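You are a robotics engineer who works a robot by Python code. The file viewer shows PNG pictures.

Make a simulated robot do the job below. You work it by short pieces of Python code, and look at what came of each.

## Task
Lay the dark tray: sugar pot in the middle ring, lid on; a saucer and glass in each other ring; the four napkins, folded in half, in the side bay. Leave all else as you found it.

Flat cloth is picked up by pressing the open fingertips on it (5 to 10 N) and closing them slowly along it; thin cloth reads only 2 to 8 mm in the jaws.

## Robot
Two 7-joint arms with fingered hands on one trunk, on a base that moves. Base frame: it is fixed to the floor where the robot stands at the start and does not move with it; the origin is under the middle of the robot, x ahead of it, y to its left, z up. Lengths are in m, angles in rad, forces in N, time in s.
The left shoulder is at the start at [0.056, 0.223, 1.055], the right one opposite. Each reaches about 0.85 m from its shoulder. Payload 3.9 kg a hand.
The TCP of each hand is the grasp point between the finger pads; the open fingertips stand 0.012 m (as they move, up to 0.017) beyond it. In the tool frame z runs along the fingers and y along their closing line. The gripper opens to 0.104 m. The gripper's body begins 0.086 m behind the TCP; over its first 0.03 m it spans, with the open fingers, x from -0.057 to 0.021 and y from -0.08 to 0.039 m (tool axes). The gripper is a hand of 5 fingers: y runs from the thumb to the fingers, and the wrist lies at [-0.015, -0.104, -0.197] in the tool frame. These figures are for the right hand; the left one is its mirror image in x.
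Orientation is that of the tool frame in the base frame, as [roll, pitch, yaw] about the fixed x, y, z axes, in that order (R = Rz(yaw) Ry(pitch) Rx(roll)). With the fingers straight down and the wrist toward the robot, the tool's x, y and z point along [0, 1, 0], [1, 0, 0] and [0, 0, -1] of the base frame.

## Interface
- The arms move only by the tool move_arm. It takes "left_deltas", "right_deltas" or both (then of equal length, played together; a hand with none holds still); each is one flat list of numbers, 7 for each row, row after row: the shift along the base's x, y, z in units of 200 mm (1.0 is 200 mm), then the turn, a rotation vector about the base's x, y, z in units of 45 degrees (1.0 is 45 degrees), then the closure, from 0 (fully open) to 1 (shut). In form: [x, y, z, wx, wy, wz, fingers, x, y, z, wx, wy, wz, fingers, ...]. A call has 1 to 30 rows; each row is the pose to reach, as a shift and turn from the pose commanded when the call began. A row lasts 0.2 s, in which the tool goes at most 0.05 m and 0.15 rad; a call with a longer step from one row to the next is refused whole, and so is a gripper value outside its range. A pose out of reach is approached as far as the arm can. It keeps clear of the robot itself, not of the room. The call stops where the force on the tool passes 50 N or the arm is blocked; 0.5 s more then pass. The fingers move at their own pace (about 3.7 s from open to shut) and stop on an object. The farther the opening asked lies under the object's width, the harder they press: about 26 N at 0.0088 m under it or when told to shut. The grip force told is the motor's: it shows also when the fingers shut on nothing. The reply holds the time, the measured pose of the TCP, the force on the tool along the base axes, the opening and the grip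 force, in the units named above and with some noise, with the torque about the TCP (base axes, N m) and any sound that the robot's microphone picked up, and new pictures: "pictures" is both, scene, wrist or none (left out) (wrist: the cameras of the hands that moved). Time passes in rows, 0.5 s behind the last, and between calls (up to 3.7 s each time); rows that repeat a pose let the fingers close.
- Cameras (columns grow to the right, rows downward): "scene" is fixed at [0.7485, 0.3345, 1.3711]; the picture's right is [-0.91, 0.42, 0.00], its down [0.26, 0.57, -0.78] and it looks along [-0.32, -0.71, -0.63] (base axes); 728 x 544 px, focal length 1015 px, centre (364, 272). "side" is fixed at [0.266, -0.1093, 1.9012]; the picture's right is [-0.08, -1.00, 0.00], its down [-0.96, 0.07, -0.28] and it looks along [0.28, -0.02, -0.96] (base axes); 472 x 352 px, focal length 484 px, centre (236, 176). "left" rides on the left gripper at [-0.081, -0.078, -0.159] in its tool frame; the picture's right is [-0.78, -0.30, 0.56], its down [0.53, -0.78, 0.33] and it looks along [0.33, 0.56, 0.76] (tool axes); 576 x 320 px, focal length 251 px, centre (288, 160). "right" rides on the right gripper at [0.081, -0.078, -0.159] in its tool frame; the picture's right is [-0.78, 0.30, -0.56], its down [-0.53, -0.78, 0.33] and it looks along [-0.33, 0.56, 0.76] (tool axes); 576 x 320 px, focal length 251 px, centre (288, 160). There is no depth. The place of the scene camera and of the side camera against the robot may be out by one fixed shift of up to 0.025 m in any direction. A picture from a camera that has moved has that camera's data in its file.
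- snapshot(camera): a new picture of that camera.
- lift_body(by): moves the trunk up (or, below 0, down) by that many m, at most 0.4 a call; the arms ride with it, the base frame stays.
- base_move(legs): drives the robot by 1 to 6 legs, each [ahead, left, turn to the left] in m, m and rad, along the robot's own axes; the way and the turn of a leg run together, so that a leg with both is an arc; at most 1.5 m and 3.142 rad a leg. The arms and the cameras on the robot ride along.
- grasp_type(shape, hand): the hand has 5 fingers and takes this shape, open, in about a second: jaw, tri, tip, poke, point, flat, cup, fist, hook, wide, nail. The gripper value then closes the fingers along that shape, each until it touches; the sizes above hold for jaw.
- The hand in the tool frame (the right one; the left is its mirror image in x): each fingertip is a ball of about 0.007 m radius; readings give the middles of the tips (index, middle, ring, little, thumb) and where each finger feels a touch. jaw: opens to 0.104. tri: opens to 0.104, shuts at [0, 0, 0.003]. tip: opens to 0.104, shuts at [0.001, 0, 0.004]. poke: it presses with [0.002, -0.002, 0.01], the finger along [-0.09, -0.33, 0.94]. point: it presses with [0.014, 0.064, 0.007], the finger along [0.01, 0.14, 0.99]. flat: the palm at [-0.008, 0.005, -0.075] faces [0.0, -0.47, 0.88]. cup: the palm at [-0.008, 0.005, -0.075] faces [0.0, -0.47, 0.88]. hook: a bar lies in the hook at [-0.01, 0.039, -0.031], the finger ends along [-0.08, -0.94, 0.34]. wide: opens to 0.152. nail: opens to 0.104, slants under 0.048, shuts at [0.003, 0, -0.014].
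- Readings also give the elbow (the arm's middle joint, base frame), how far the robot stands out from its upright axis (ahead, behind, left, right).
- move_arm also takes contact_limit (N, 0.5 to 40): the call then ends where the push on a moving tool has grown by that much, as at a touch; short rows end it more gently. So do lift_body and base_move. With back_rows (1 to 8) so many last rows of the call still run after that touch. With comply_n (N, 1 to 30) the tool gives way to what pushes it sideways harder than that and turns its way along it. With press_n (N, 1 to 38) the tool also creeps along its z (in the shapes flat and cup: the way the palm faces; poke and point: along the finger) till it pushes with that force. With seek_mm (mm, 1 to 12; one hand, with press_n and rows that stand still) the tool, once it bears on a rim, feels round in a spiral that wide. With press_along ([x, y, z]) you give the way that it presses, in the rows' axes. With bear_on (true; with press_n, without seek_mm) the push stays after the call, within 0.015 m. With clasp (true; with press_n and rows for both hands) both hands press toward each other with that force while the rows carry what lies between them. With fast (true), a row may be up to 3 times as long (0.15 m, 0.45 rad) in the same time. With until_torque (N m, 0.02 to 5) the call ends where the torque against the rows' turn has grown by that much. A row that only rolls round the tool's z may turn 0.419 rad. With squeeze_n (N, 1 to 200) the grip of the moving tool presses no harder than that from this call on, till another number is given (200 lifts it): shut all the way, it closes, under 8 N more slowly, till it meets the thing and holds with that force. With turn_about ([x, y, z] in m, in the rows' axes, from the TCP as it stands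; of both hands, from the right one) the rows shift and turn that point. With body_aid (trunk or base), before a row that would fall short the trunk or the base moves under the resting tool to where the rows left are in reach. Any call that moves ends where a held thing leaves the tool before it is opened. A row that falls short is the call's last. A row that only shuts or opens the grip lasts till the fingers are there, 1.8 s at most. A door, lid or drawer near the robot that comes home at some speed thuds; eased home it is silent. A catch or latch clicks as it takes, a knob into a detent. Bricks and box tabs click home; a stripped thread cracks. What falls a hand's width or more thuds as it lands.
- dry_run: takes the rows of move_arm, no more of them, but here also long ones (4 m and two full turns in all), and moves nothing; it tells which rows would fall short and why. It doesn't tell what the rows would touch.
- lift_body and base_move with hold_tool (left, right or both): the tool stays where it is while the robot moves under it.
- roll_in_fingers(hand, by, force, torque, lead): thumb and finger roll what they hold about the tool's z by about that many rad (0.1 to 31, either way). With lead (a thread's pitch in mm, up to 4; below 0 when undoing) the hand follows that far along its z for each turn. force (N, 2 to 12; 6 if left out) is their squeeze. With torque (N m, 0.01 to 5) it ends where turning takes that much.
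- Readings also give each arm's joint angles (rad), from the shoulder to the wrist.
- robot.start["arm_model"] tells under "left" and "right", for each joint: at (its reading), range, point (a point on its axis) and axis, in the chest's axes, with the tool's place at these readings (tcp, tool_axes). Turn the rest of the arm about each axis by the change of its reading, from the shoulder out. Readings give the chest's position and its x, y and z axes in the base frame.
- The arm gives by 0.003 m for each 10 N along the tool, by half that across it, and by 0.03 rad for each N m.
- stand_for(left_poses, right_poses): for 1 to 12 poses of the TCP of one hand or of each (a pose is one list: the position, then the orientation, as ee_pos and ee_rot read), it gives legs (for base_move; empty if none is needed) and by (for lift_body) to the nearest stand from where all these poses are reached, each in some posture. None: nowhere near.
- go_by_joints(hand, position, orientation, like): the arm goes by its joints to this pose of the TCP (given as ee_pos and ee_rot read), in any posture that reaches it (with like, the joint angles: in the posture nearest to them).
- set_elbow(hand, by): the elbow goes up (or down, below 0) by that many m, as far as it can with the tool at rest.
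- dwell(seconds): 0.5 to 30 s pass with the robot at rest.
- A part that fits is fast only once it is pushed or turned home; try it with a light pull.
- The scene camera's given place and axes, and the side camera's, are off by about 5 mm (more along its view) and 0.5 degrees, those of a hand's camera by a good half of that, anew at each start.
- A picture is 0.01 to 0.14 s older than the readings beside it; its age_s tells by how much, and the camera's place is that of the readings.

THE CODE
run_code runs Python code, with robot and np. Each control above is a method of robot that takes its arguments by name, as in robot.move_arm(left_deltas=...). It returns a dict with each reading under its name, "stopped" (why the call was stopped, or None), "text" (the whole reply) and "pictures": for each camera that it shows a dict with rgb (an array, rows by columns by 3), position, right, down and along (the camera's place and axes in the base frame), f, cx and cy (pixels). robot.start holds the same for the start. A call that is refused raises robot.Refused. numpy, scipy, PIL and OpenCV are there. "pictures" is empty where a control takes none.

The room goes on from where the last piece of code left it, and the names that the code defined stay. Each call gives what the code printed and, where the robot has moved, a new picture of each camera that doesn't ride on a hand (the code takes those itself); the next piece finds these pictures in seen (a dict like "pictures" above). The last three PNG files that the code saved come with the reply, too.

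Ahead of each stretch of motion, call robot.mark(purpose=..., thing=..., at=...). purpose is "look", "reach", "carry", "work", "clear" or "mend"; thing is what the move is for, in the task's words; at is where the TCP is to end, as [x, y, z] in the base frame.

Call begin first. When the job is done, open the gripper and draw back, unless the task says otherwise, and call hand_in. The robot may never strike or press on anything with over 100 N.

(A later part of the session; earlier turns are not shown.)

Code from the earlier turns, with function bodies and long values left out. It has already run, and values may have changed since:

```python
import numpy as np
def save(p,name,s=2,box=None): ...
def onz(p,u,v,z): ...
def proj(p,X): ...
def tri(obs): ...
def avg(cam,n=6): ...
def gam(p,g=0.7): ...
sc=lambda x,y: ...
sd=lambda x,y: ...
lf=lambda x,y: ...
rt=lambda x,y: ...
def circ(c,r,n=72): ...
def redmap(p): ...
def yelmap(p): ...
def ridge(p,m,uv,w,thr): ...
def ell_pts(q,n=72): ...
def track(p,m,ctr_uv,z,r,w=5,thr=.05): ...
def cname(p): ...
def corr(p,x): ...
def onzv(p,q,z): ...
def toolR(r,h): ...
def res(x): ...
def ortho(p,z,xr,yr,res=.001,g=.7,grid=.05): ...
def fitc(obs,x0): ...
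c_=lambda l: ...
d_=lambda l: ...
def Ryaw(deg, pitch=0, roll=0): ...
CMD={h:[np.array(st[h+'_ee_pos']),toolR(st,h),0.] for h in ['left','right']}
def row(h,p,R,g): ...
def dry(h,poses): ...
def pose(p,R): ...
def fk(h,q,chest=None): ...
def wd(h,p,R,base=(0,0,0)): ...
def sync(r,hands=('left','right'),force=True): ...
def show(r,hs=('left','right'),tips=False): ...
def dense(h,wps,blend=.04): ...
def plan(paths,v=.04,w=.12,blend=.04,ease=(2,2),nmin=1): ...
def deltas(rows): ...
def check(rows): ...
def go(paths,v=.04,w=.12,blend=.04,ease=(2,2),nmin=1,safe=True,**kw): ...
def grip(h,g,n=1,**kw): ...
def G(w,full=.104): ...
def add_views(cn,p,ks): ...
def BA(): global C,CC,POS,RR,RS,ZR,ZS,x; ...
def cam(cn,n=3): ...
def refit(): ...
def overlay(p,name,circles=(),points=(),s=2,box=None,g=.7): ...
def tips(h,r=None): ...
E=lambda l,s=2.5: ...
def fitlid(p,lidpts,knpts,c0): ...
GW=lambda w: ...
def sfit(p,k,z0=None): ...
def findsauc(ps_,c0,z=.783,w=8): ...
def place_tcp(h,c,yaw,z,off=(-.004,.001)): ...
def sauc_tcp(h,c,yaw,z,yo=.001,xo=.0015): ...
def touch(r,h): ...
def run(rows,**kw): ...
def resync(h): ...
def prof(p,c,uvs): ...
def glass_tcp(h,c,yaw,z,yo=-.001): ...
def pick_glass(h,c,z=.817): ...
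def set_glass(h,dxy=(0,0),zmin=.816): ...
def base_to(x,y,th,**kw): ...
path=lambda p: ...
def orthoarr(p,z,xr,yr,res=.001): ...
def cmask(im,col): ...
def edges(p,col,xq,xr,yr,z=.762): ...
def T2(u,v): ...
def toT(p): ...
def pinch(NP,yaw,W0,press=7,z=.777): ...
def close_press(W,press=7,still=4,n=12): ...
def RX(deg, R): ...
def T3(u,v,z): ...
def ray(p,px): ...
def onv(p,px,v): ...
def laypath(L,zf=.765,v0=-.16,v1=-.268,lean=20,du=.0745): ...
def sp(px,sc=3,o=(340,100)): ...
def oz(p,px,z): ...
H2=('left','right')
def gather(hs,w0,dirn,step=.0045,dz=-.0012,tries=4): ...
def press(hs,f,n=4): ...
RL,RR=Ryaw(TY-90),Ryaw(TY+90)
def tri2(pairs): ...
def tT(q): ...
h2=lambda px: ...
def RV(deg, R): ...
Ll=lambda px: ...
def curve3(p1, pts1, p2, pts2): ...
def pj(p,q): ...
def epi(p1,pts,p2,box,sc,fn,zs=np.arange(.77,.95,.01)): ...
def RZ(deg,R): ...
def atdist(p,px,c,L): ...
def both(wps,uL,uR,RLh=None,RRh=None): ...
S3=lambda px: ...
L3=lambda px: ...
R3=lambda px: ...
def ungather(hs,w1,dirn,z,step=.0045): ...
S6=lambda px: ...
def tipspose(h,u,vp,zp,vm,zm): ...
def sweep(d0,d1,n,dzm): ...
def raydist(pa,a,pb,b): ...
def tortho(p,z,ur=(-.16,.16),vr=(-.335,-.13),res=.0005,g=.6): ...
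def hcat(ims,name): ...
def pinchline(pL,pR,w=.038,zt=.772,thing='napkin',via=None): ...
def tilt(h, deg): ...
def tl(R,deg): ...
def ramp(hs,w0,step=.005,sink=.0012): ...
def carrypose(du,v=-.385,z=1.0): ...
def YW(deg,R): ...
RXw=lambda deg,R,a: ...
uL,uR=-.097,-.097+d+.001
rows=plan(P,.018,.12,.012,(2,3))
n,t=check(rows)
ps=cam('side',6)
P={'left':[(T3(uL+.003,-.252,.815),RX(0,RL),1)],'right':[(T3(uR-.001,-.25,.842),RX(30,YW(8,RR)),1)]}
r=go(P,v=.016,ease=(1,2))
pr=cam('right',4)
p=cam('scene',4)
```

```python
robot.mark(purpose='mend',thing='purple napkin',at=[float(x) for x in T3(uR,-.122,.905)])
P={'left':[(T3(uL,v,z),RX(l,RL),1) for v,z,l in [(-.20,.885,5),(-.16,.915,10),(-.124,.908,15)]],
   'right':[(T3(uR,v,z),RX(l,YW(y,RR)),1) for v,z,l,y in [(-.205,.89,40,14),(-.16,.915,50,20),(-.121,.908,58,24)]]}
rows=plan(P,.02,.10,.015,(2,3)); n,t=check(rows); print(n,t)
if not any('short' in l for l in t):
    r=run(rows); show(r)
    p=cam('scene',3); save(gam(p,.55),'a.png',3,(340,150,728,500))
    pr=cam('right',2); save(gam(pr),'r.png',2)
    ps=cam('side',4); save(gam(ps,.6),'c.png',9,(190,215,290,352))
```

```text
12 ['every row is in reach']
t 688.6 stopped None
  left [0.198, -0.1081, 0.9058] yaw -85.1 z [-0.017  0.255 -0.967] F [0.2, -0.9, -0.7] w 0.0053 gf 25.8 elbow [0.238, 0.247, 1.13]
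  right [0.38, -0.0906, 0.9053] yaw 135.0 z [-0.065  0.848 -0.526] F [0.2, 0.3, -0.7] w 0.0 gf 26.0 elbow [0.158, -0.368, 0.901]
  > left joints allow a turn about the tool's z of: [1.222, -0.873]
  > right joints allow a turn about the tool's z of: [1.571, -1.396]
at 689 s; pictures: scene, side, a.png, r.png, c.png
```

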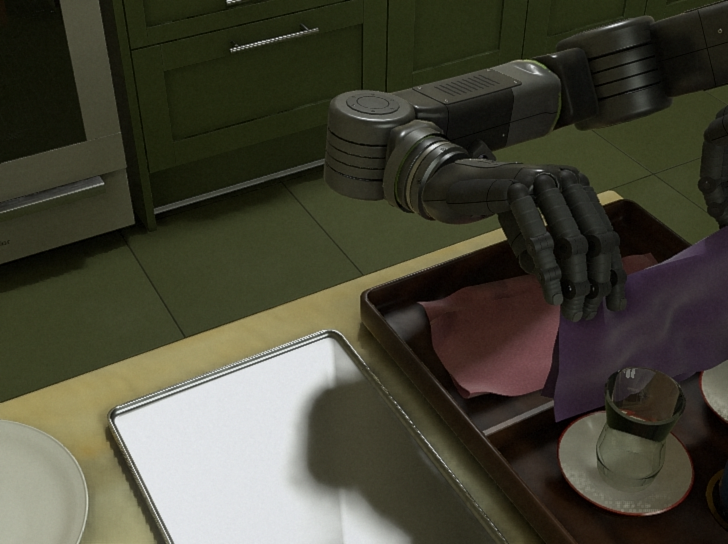

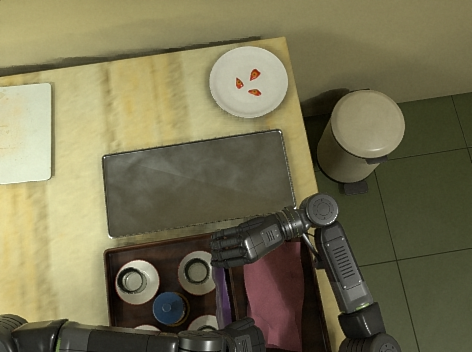

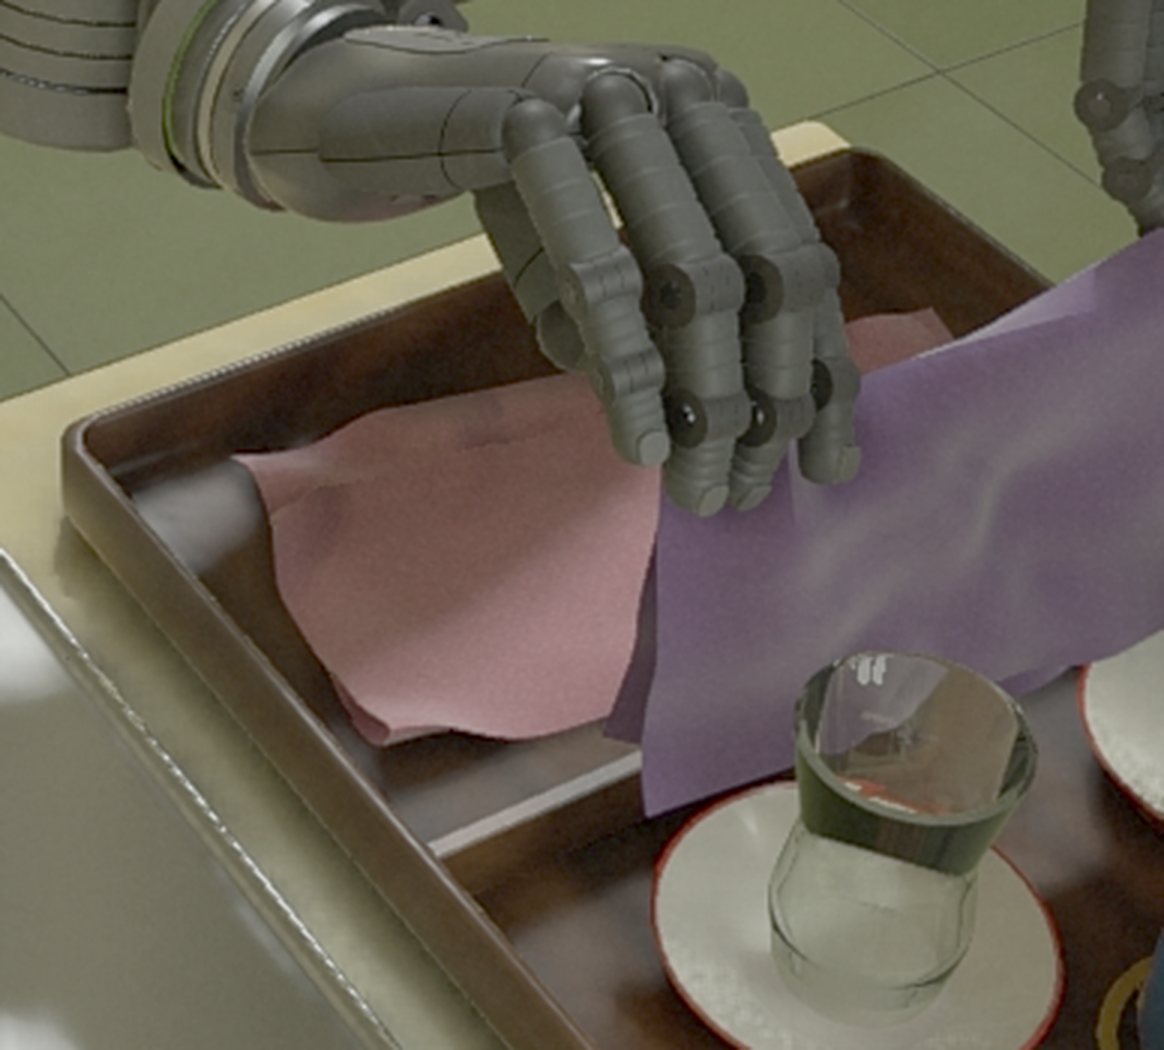

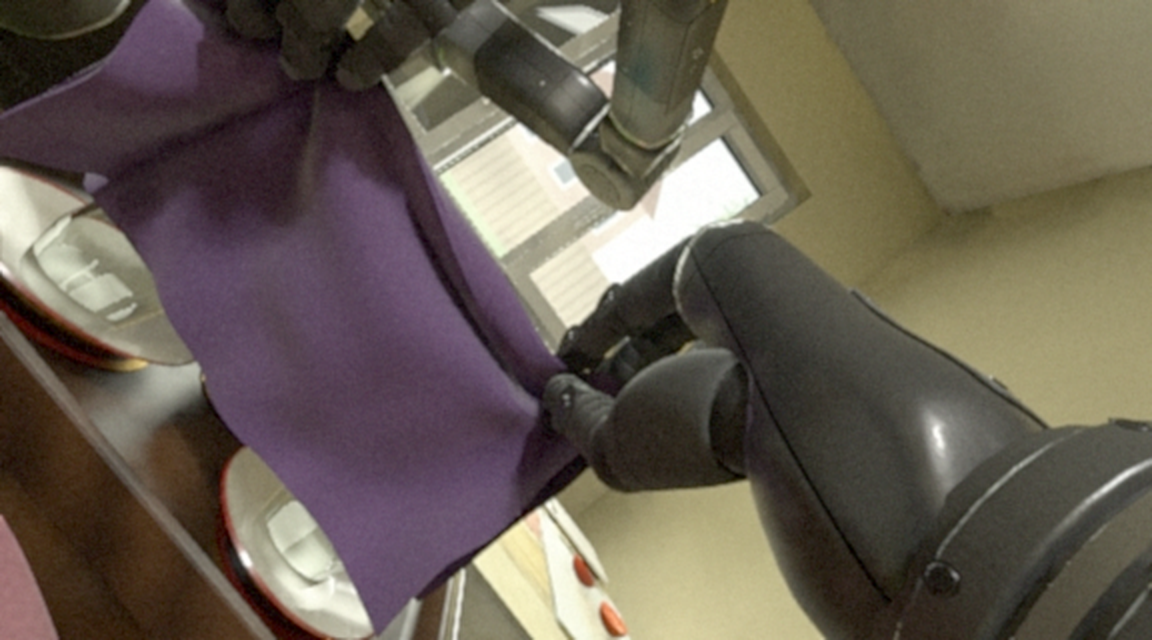

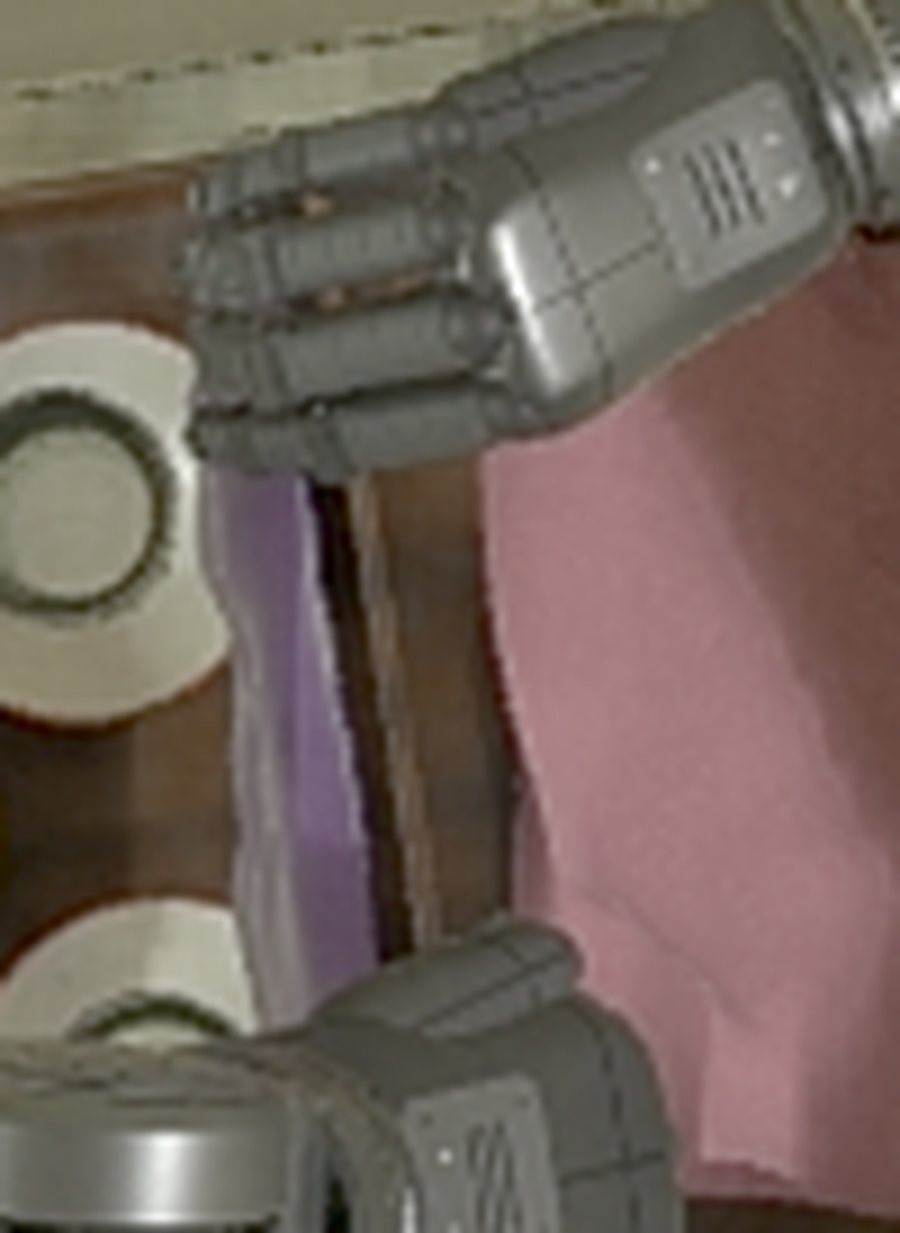

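```python
q,e=tri2([(p,sp((605,738),3,(340,150))),(pr,(189,318))]); print('back far',tT(q),e,'cam',tT(pr['position']))
robot.mark(purpose='carry',thing='purple napkin',at=[float(x) for x in T3(uR,-.266,.797)])
P={'left':[(T3(uL,v,z),RX(l,RL),1) for v,z,l in [(-.124,.868,15),(-.168,.859,12),(-.21,.842,5)]],
   'right':[(T3(uR,v,z),RX(l,YW(y,RR)),1) for v,z,l,y in [(-.124,.868,57,24),(-.168,.859,55,22),(-.21,.842,46,17)]]}
rows=plan(P,.016,.10,.012,(2,1)); n,t=check(rows); print(n,t)
if not any('short' in l for l in t):
    r=run(rows); show(r)
    p=cam('scene',3); save(gam(p,.55),'a.png',3,(340,100,728,450))
    pr=cam('right',2); save(gam(pr),'r.png',2)
```

```text
back far [ 0.102  -0.1351  0.8091] [0.0005 0.0005] cam [ 0.0426 -0.312   0.9003]
10 ['every row is in reach']
t 691.7 stopped None
  left [0.2043, -0.194, 0.8391] yaw -85.2 z [-0.002  0.089 -0.996] F [0.1, -0.8, -0.3] w 0.0053 gf 25.8 elbow [0.237, 0.198, 1.061]
  right [0.3871, -0.1805, 0.8385] yaw 118.1 z [-0.058  0.715 -0.696] F [0.1, 0.7, -0.6] w 0.0 gf 25.9 elbow [0.144, -0.392, 0.916]
  > left joints allow a turn about the tool's z of: [0.698, -0.698]
  > right joints allow a turn about the tool's z of: [1.571, -1.222]
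at 695 s; pictures: scene, side, a.png, r.png
```

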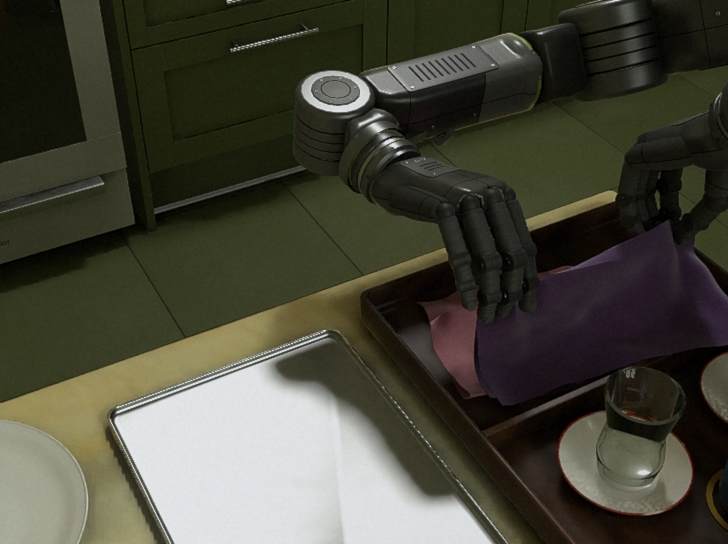

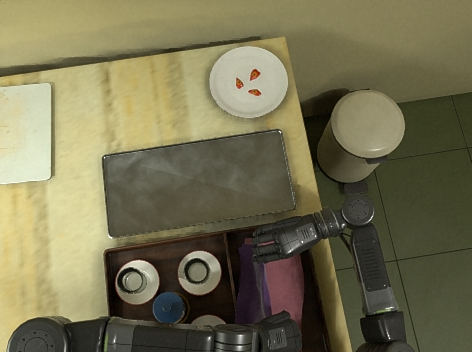

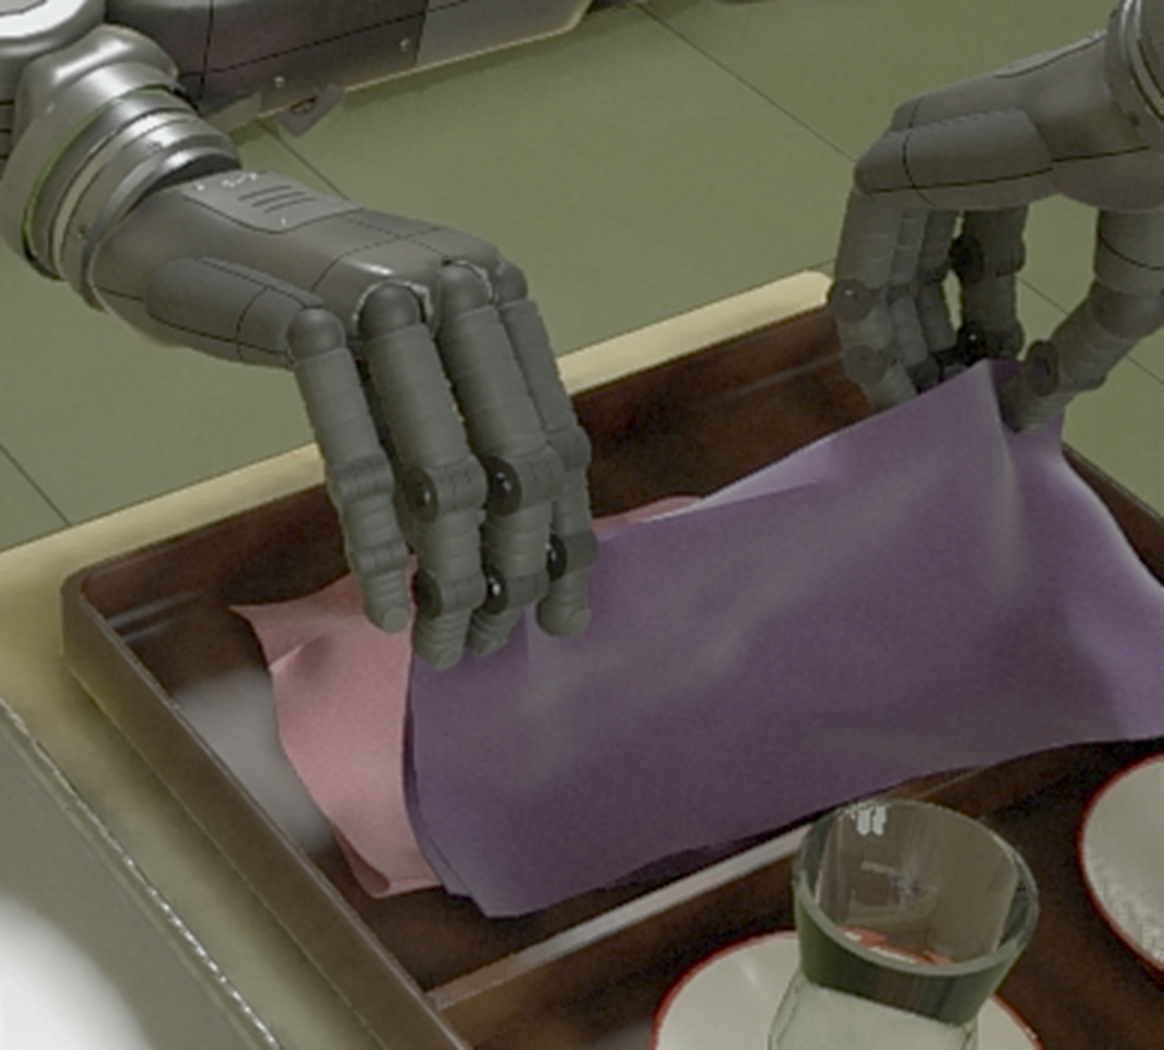

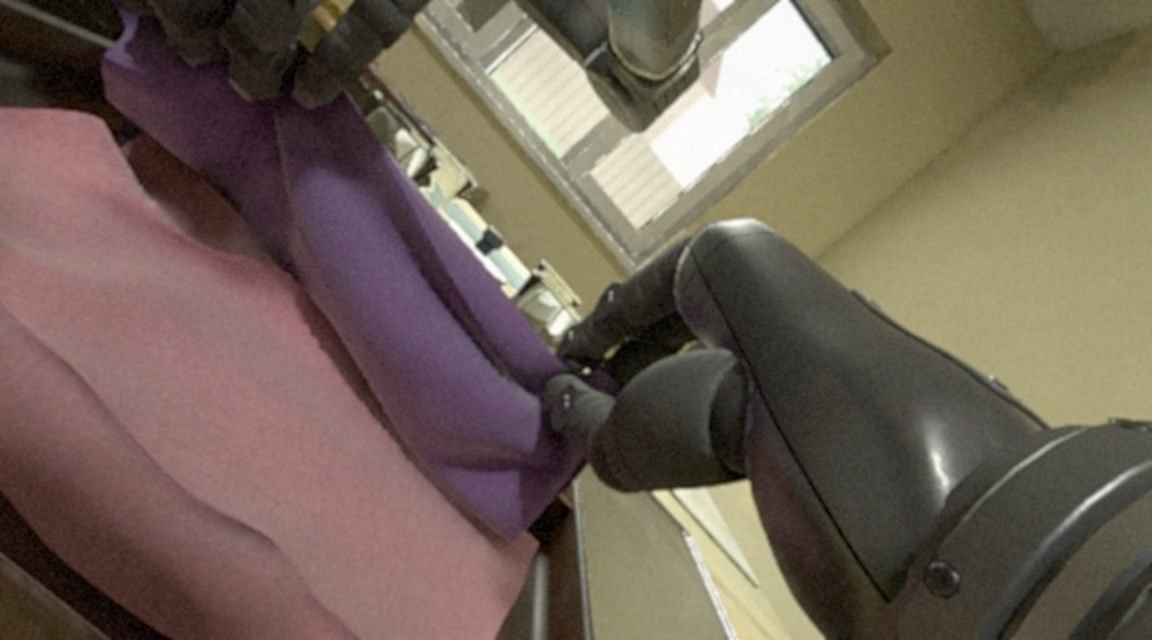

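```python
P={'left':[(T3(uL,v,z),RX(l,RL),1) for v,z,l in [(-.24,.82,2),(-.263,.797,-1)]],
   'right':[(T3(uR,v,z),RX(l,YW(y,RR)),1) for v,z,l,y in [(-.24,.82,34,10),(-.263,.797,22,4)]]}
r=go(P,v=.016,w=.10,ease=(1,2),blend=.012); show(r)
robot.mark(purpose='clear',thing='purple napkin',at=[float(x) for x in T3(uR,-.22,.90)])
rows={h:[(CMD[h][0]+[0,0,.0006*i],CMD[h][1],G(w)) for i,w in enumerate([.005,.011,.017,.022,.024])] for h in H2}
r=run(rows)
P={'left':[(T3(uL,-.268,.815),RX(-2,RL),G(.024)),(T3(uL,-.262,.845),RX(-3,RL),G(.028)),(T3(uL,-.19,.90),RL,G(.04))],
   'right':[(T3(uR,-.272,.815),RX(20,RR),G(.024)),(T3(uR,-.27,.845),RX(12,RR),G(.028)),(T3(uR+.01,-.21,.90),RR,G(.04))]}
r=go(P,v=.024,ease=(2,2),blend=.012); show(r)
p=cam('scene',4); save(gam(p,.55),'a.png',3,(340,100,728,450))
pr=cam('right',3); pl=cam('left',3); hcat([tortho(q,.778) for q in (p,pl,pr)],'o.png')
```

```text
t 696.7 stopped None
  left [0.2089, -0.2468, 0.7943] yaw -85.2 z [ 0.004 -0.019 -1.   ] F [0.0, -0.5, -0.8] w 0.0053 gf 26.2 elbow [0.222, 0.168, 0.994]
  right [0.3909, -0.2328, 0.7937] yaw 99.2 z [-0.029  0.375 -0.927] F [-0.3, 0.3, -0.8] w 0.0 gf 25.6 elbow [0.123, -0.421, 0.943]
  > left joints allow a turn about the tool's z of: [0.349, -0.349]
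  > right joints allow a turn about the tool's z of: [4.189, -1.571]
t 701.6 stopped None
  left [0.2034, -0.1744, 0.8977] yaw -85.1 z [ 0.003 -0.    -1.   ] F [0.0, -0.6, -0.9] w 0.0395 gf 0.1 elbow [0.243, 0.234, 1.083]
  right [0.3973, -0.1791, 0.897] yaw 94.9 z [-0.002 -0.001 -1.   ] F [-0.4, 0.4, -0.6] w 0.0372 gf 0.1 elbow [0.163, -0.408, 0.997]
  > left joints allow a turn about the tool's z of: [1.047, -1.047]
  > right joints allow a turn about the tool's z of: [4.014, -2.094]
at 702 s; pictures: scene, side, a.png, o.png
```

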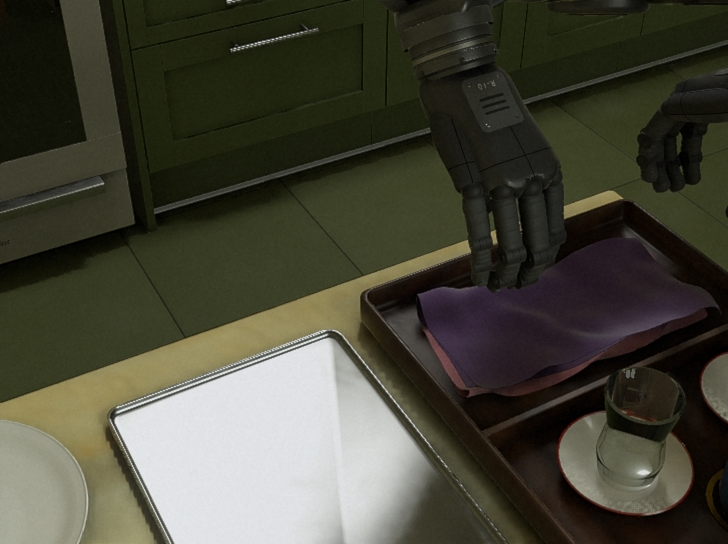

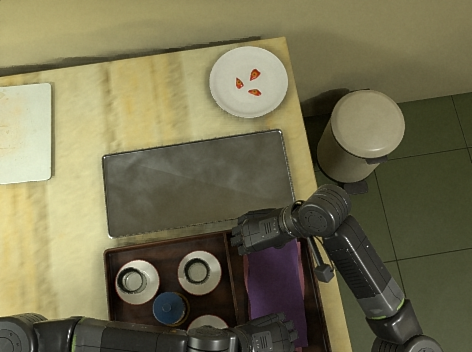

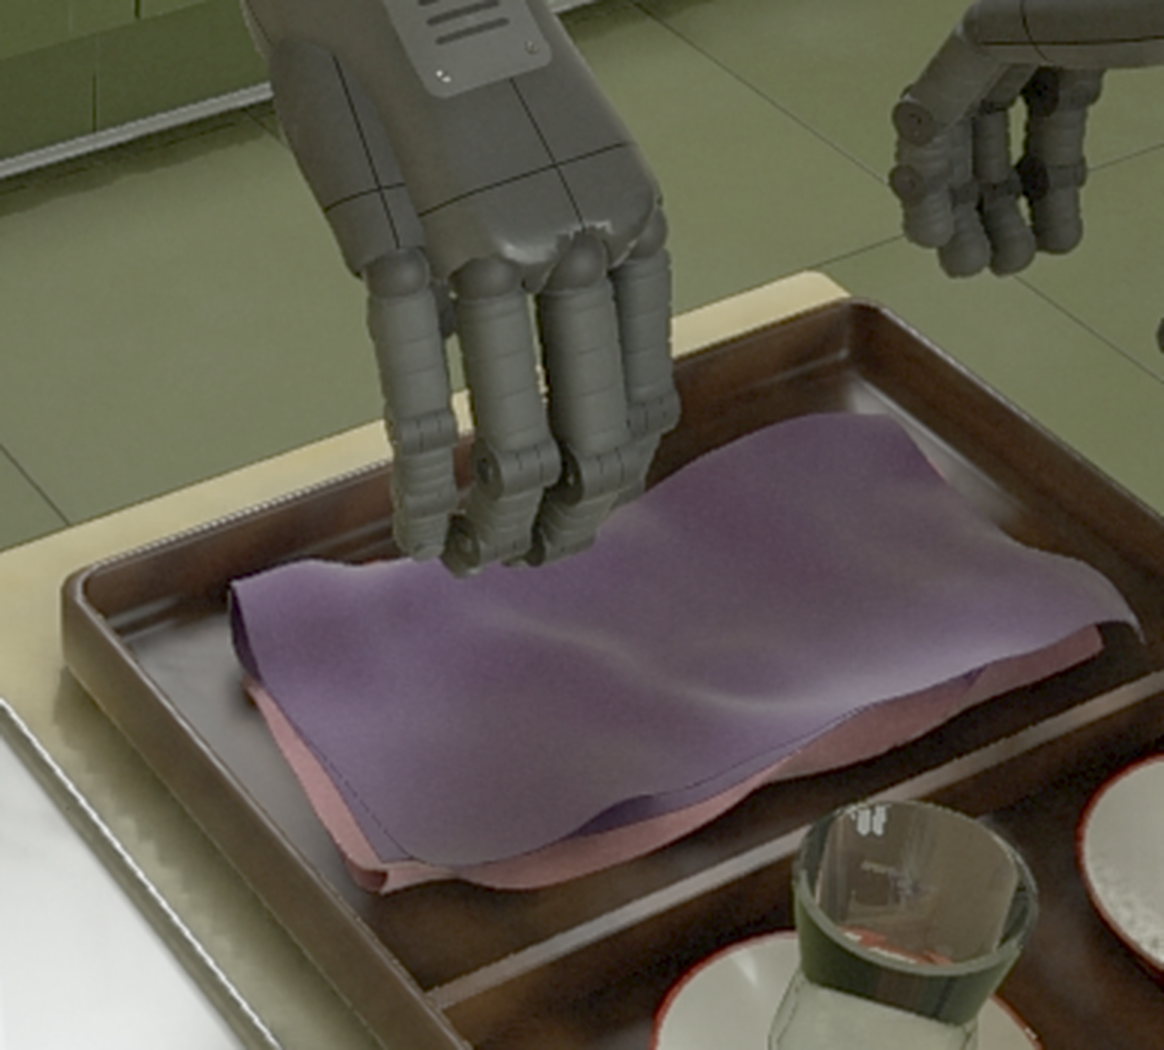

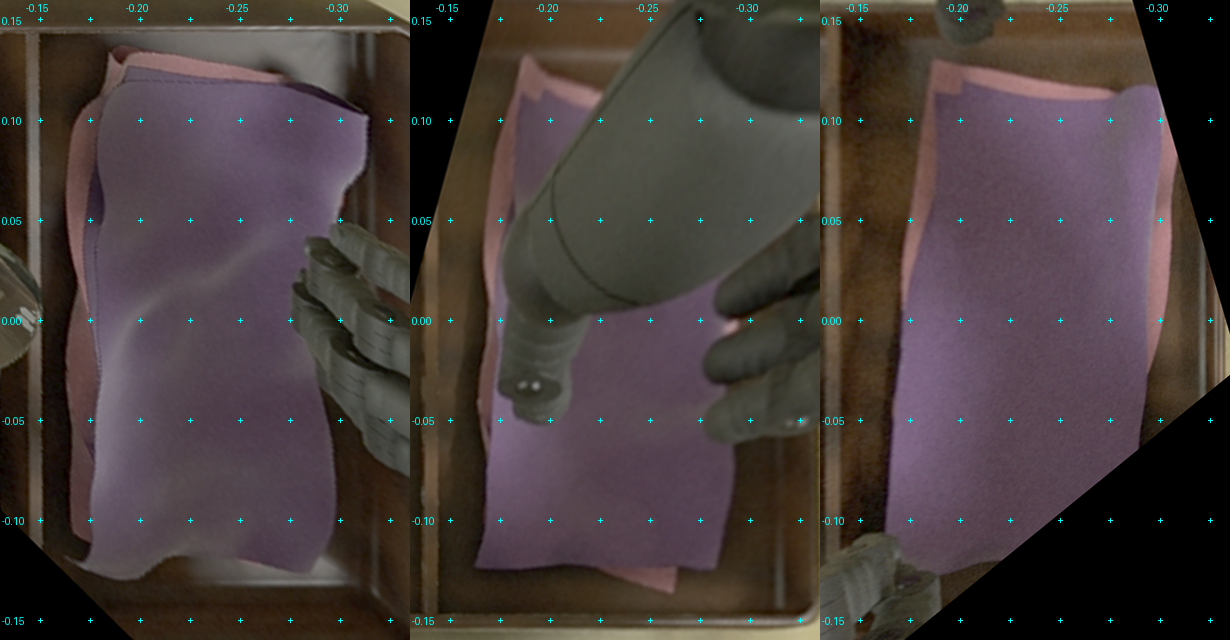

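```python
p=cam('scene',10); save(gam(p,.45),'a.png',10,(628,255,728,345))
pl=cam('left',6); c=pj(pl,T3(-.11,-.19,.78)); print(c); save(gam(pl,.6),'l.png',8,(int(c[0])-70,int(c[1])-70,int(c[0])+50,int(c[1])+50))
```

```text
[359.39306369 223.03567051]
at 702 s; pictures: a.png, l.png
```

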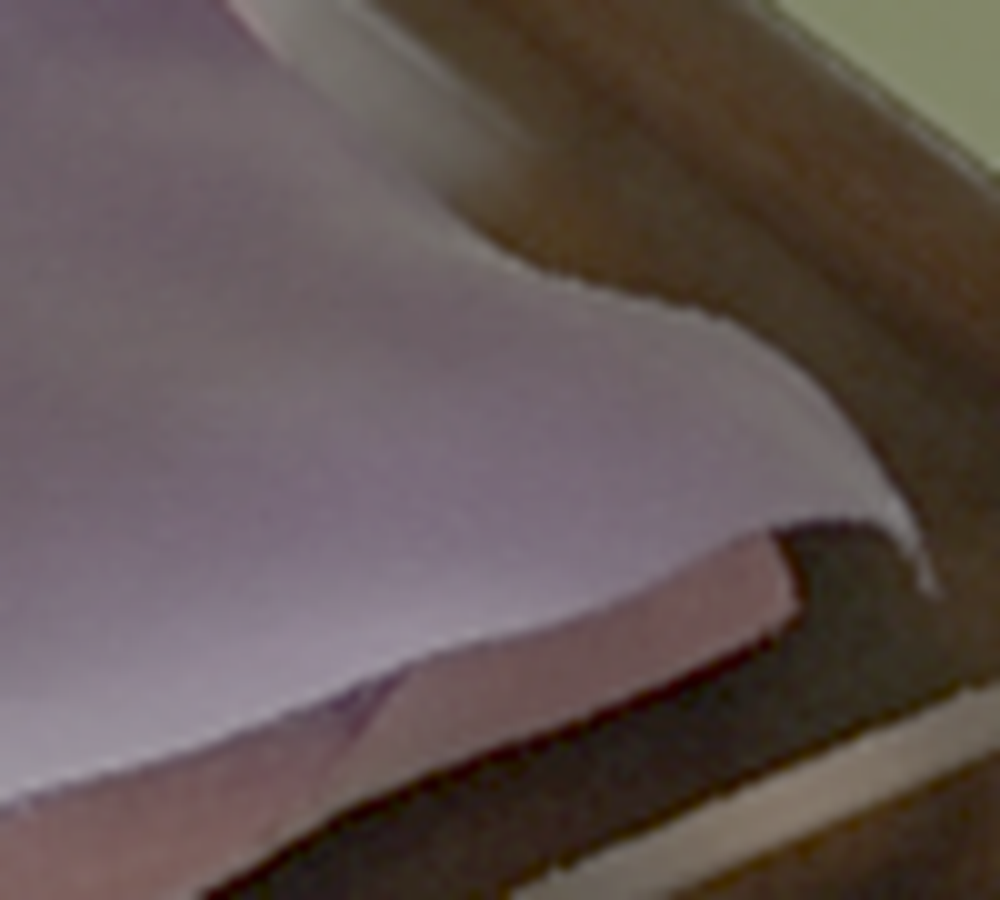

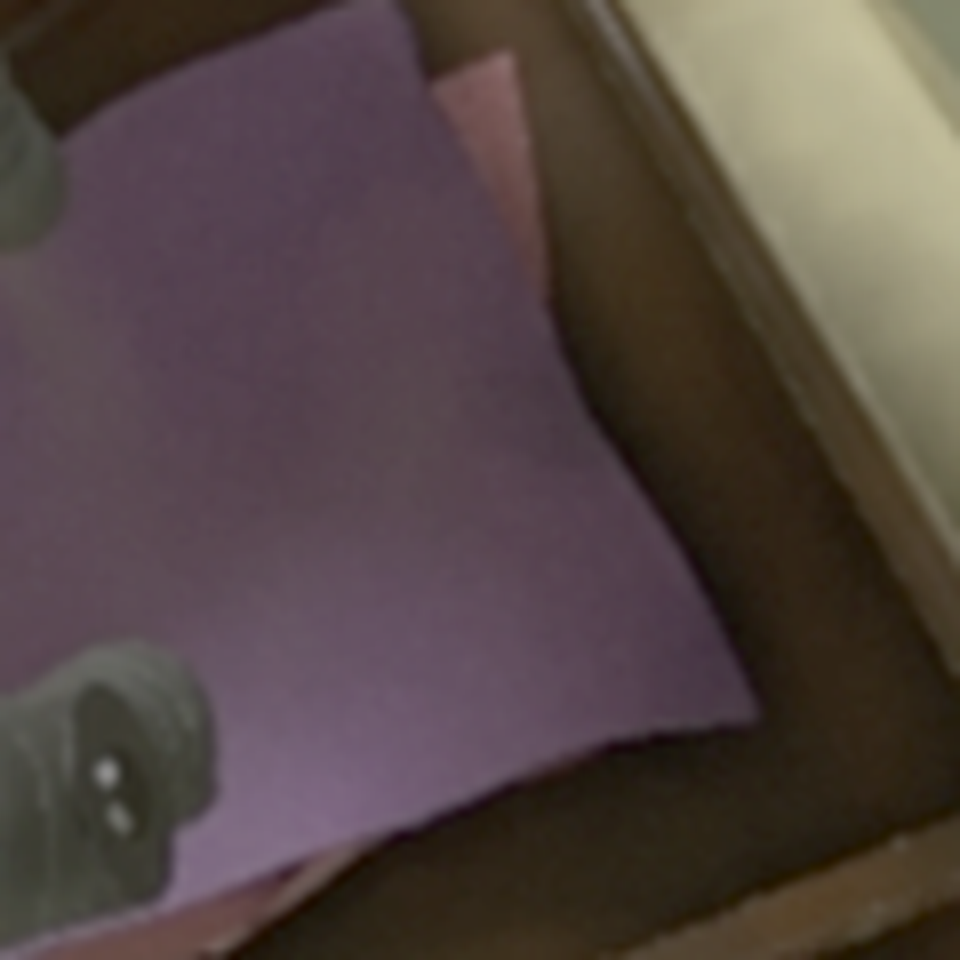

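```python
resync('left'); resync('right')
robot.mark(purpose='reach',thing='teal napkin',at=[.305,.625,.775])
r=go({'left':[(T3(-.10,-.165,.955),RL,G(.044)),(T3(-.10,.0,.96),RL,G(.044))],'right':[(T3(.10,-.18,.955),RR,G(.044)),(T3(.10,-.01,.96),RR,G(.044))]},v=.04,ease=(1,2),blend=.03)
r=base_to(-.19,.45,.076)
r=go({'left':[((.108,.56,.93),RL,G(.044))],'right':[((.305,.555,.93),RR,G(.044))]},v=.035,ease=(1,2)); show(r)
pr=cam('right',4); pl=cam('left',4); save(gam(pl),'l.png',2); save(gam(pr),'r.png',2)
hcat([ortho(q,.762,(.03,.40),(.45,.80),.0006) for q in (pl,pr)],'o.png')
```

```text
base [-0.1898, 0.4453, 0.081] None
t 709.0 stopped None
  left [0.1076, 0.561, 0.9301] yaw -85.5 z [ 0.    -0.004 -1.   ] F [-0.2, -0.9, -0.9] w 0.0429 gf 0.0 elbow [0.017, 0.948, 1.076]
  right [0.305, 0.554, 0.9294] yaw 94.5 z [ 0.005 -0.001 -1.   ] F [-0.4, 0.3, -0.3] w 0.0414 gf 0.2 elbow [0.208, 0.195, 1.014]
  > left joints allow a turn about the tool's z of: [3.316, -0.349]
  > right joints allow a turn about the tool's z of: [2.967, -1.222]
at 709 s; pictures: scene, side, l.png, r.png, o.png
```

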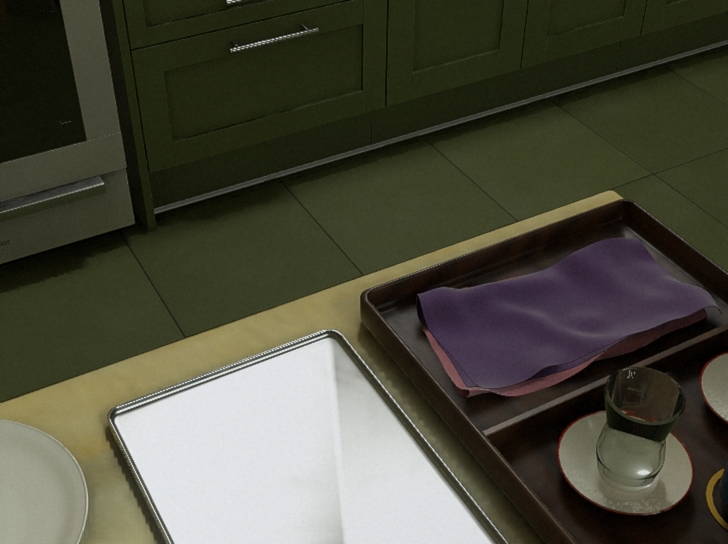

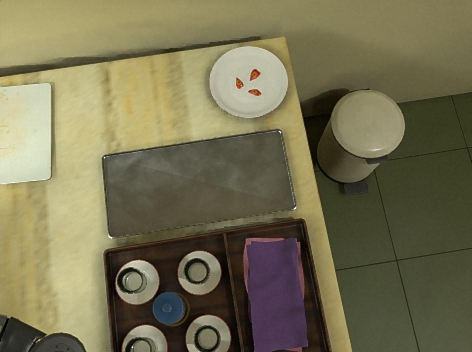

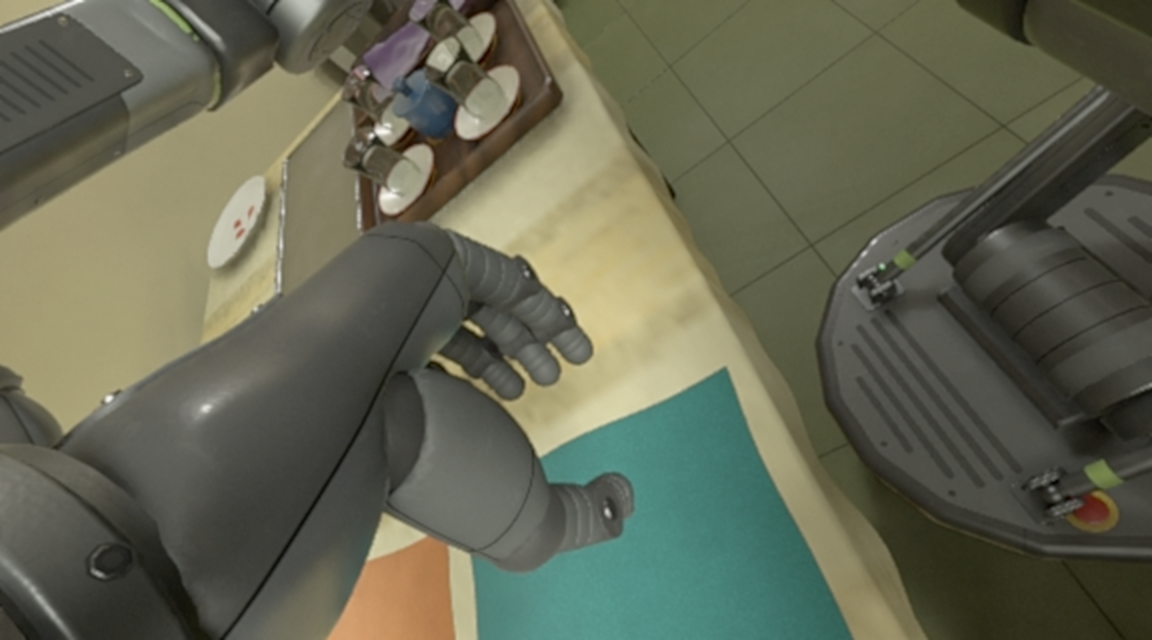

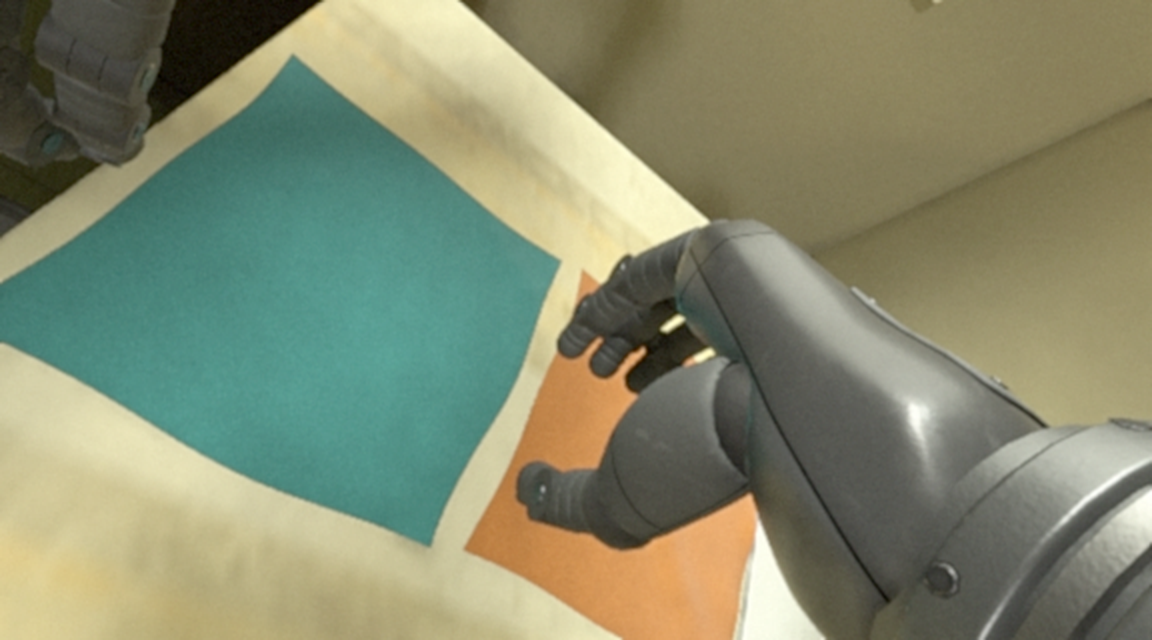

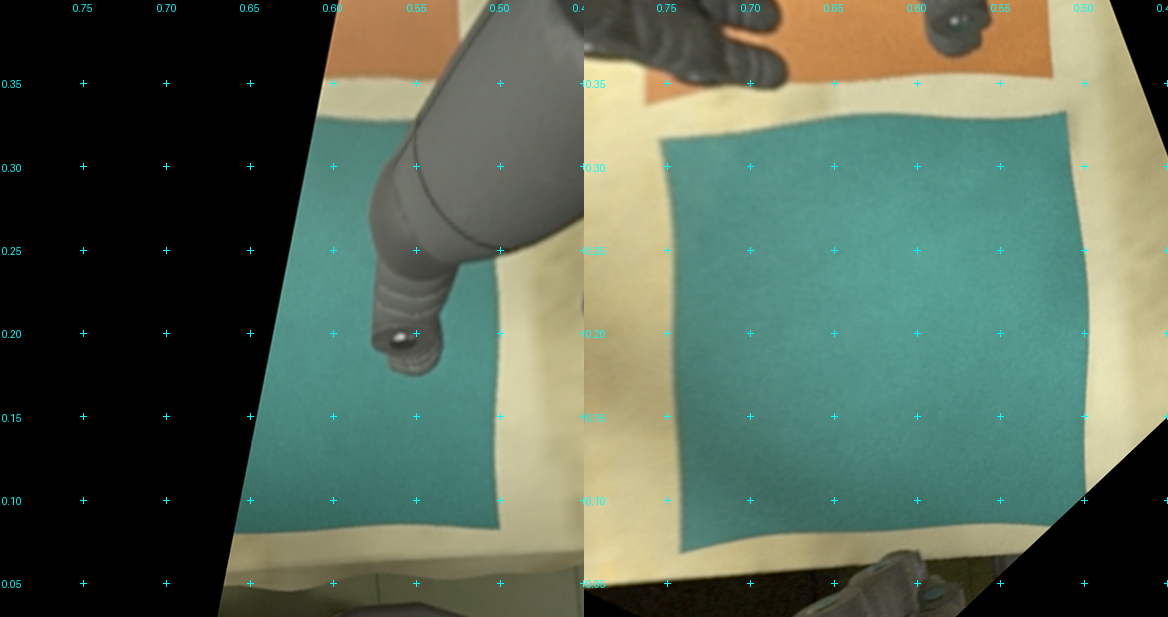

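```python
def pinchline(pL,pR,a,w=.044,thing='napkin'):
    Rl,Rr=tl(Ryaw(a-90),.3),tl(Ryaw(a+90),.3)
    robot.mark(purpose='reach',thing=thing,at=[float(pR[0]),float(pR[1]),.772])
    P={h:[(np.r_[q,.83],R,G(w)),(np.r_[q,.7742],R,G(w))] for h,q,R in (('left',pL,Rl),('right',pR,Rr))}
    r=go(P,v=.03,ease=(2,4),blend=.03)
    r=press(H2,5); print([(r[h+'_torque'],r[h+'_grip_width']) for h in H2])
    robot.mark(purpose='work',thing=thing,at=[float(pR[0]),float(pR[1]),.772])
    r=ramp(H2,w); show(r,tips=True); return r
r=pinchline((.104,.619),(.302,.631),2.6,thing='teal napkin')
pr=cam('right',3); pl=cam('left',3); save(gam(pl),'l.png',2); save(gam(pr),'r.png',2)
hcat([ortho(q,.762,(.03,.40),(.45,.80),.0006) for q in (pl,pr)],'o.png')
```

```text
press None [([0.1043, 0.6171, 0.772], [-0.7, 0.2, 7.7]), ([0.3014, 0.6303, 0.7721], [-0.4, -0.1, 5.5])]
[([-0.14, 0.04, -0.05], 0.0437), ([0.05, -0.06, -0.02], 0.0429)]
ramp stopped in row 7 (right hand): the held thing left the tool; the commanded pose is now the measured one [(0.0103, 12.6, -0.7), (0.0091, 14.5, -0.3)]
t 716.5 stopped stopped in row 7 (right hand): the held thing left the tool; the commanded pose is now the measured one
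  left [0.1061, 0.6174, 0.7712] yaw -87.6 z [ 0.    -0.006 -1.   ] F [-0.3, -0.8, -0.7] w 0.0103 gf 12.6 elbow [-0.0451, 0.975, 1.015]
   tips [[-0.0053, 0.0103, 0.0031], [0.0111, 0.0097, 0.0024], [0.0266, 0.0102, 0.001], [0.0429, 0.0122, -0.0119], [0.0008, 0.0014, -0.0011]]
  right [0.3023, 0.6312, 0.7711] yaw 92.7 z [-0.005 -0.002 -1.   ] F [-0.6, 0.6, -0.3] w 0.0091 gf 14.5 elbow [0.188, 0.256, 0.937]
   tips [[0.0062, 0.0076, 0.003], [-0.0108, 0.0112, 0.0029], [-0.0281, 0.0088, 0.0007], [-0.0425, 0.0097, -0.0119], [0.0009, -0.0025, -0.0003]]
  > left joints allow a turn about the tool's z of: [3.491, -0.524]
  > right joints allow a turn about the tool's z of: [2.269, -0.873]
  > stopped in row 7 (right hand): the held thing left the tool; the commanded pose is now the measured one
at 717 s; pictures: scene, side, l.png, r.png, o.png
```

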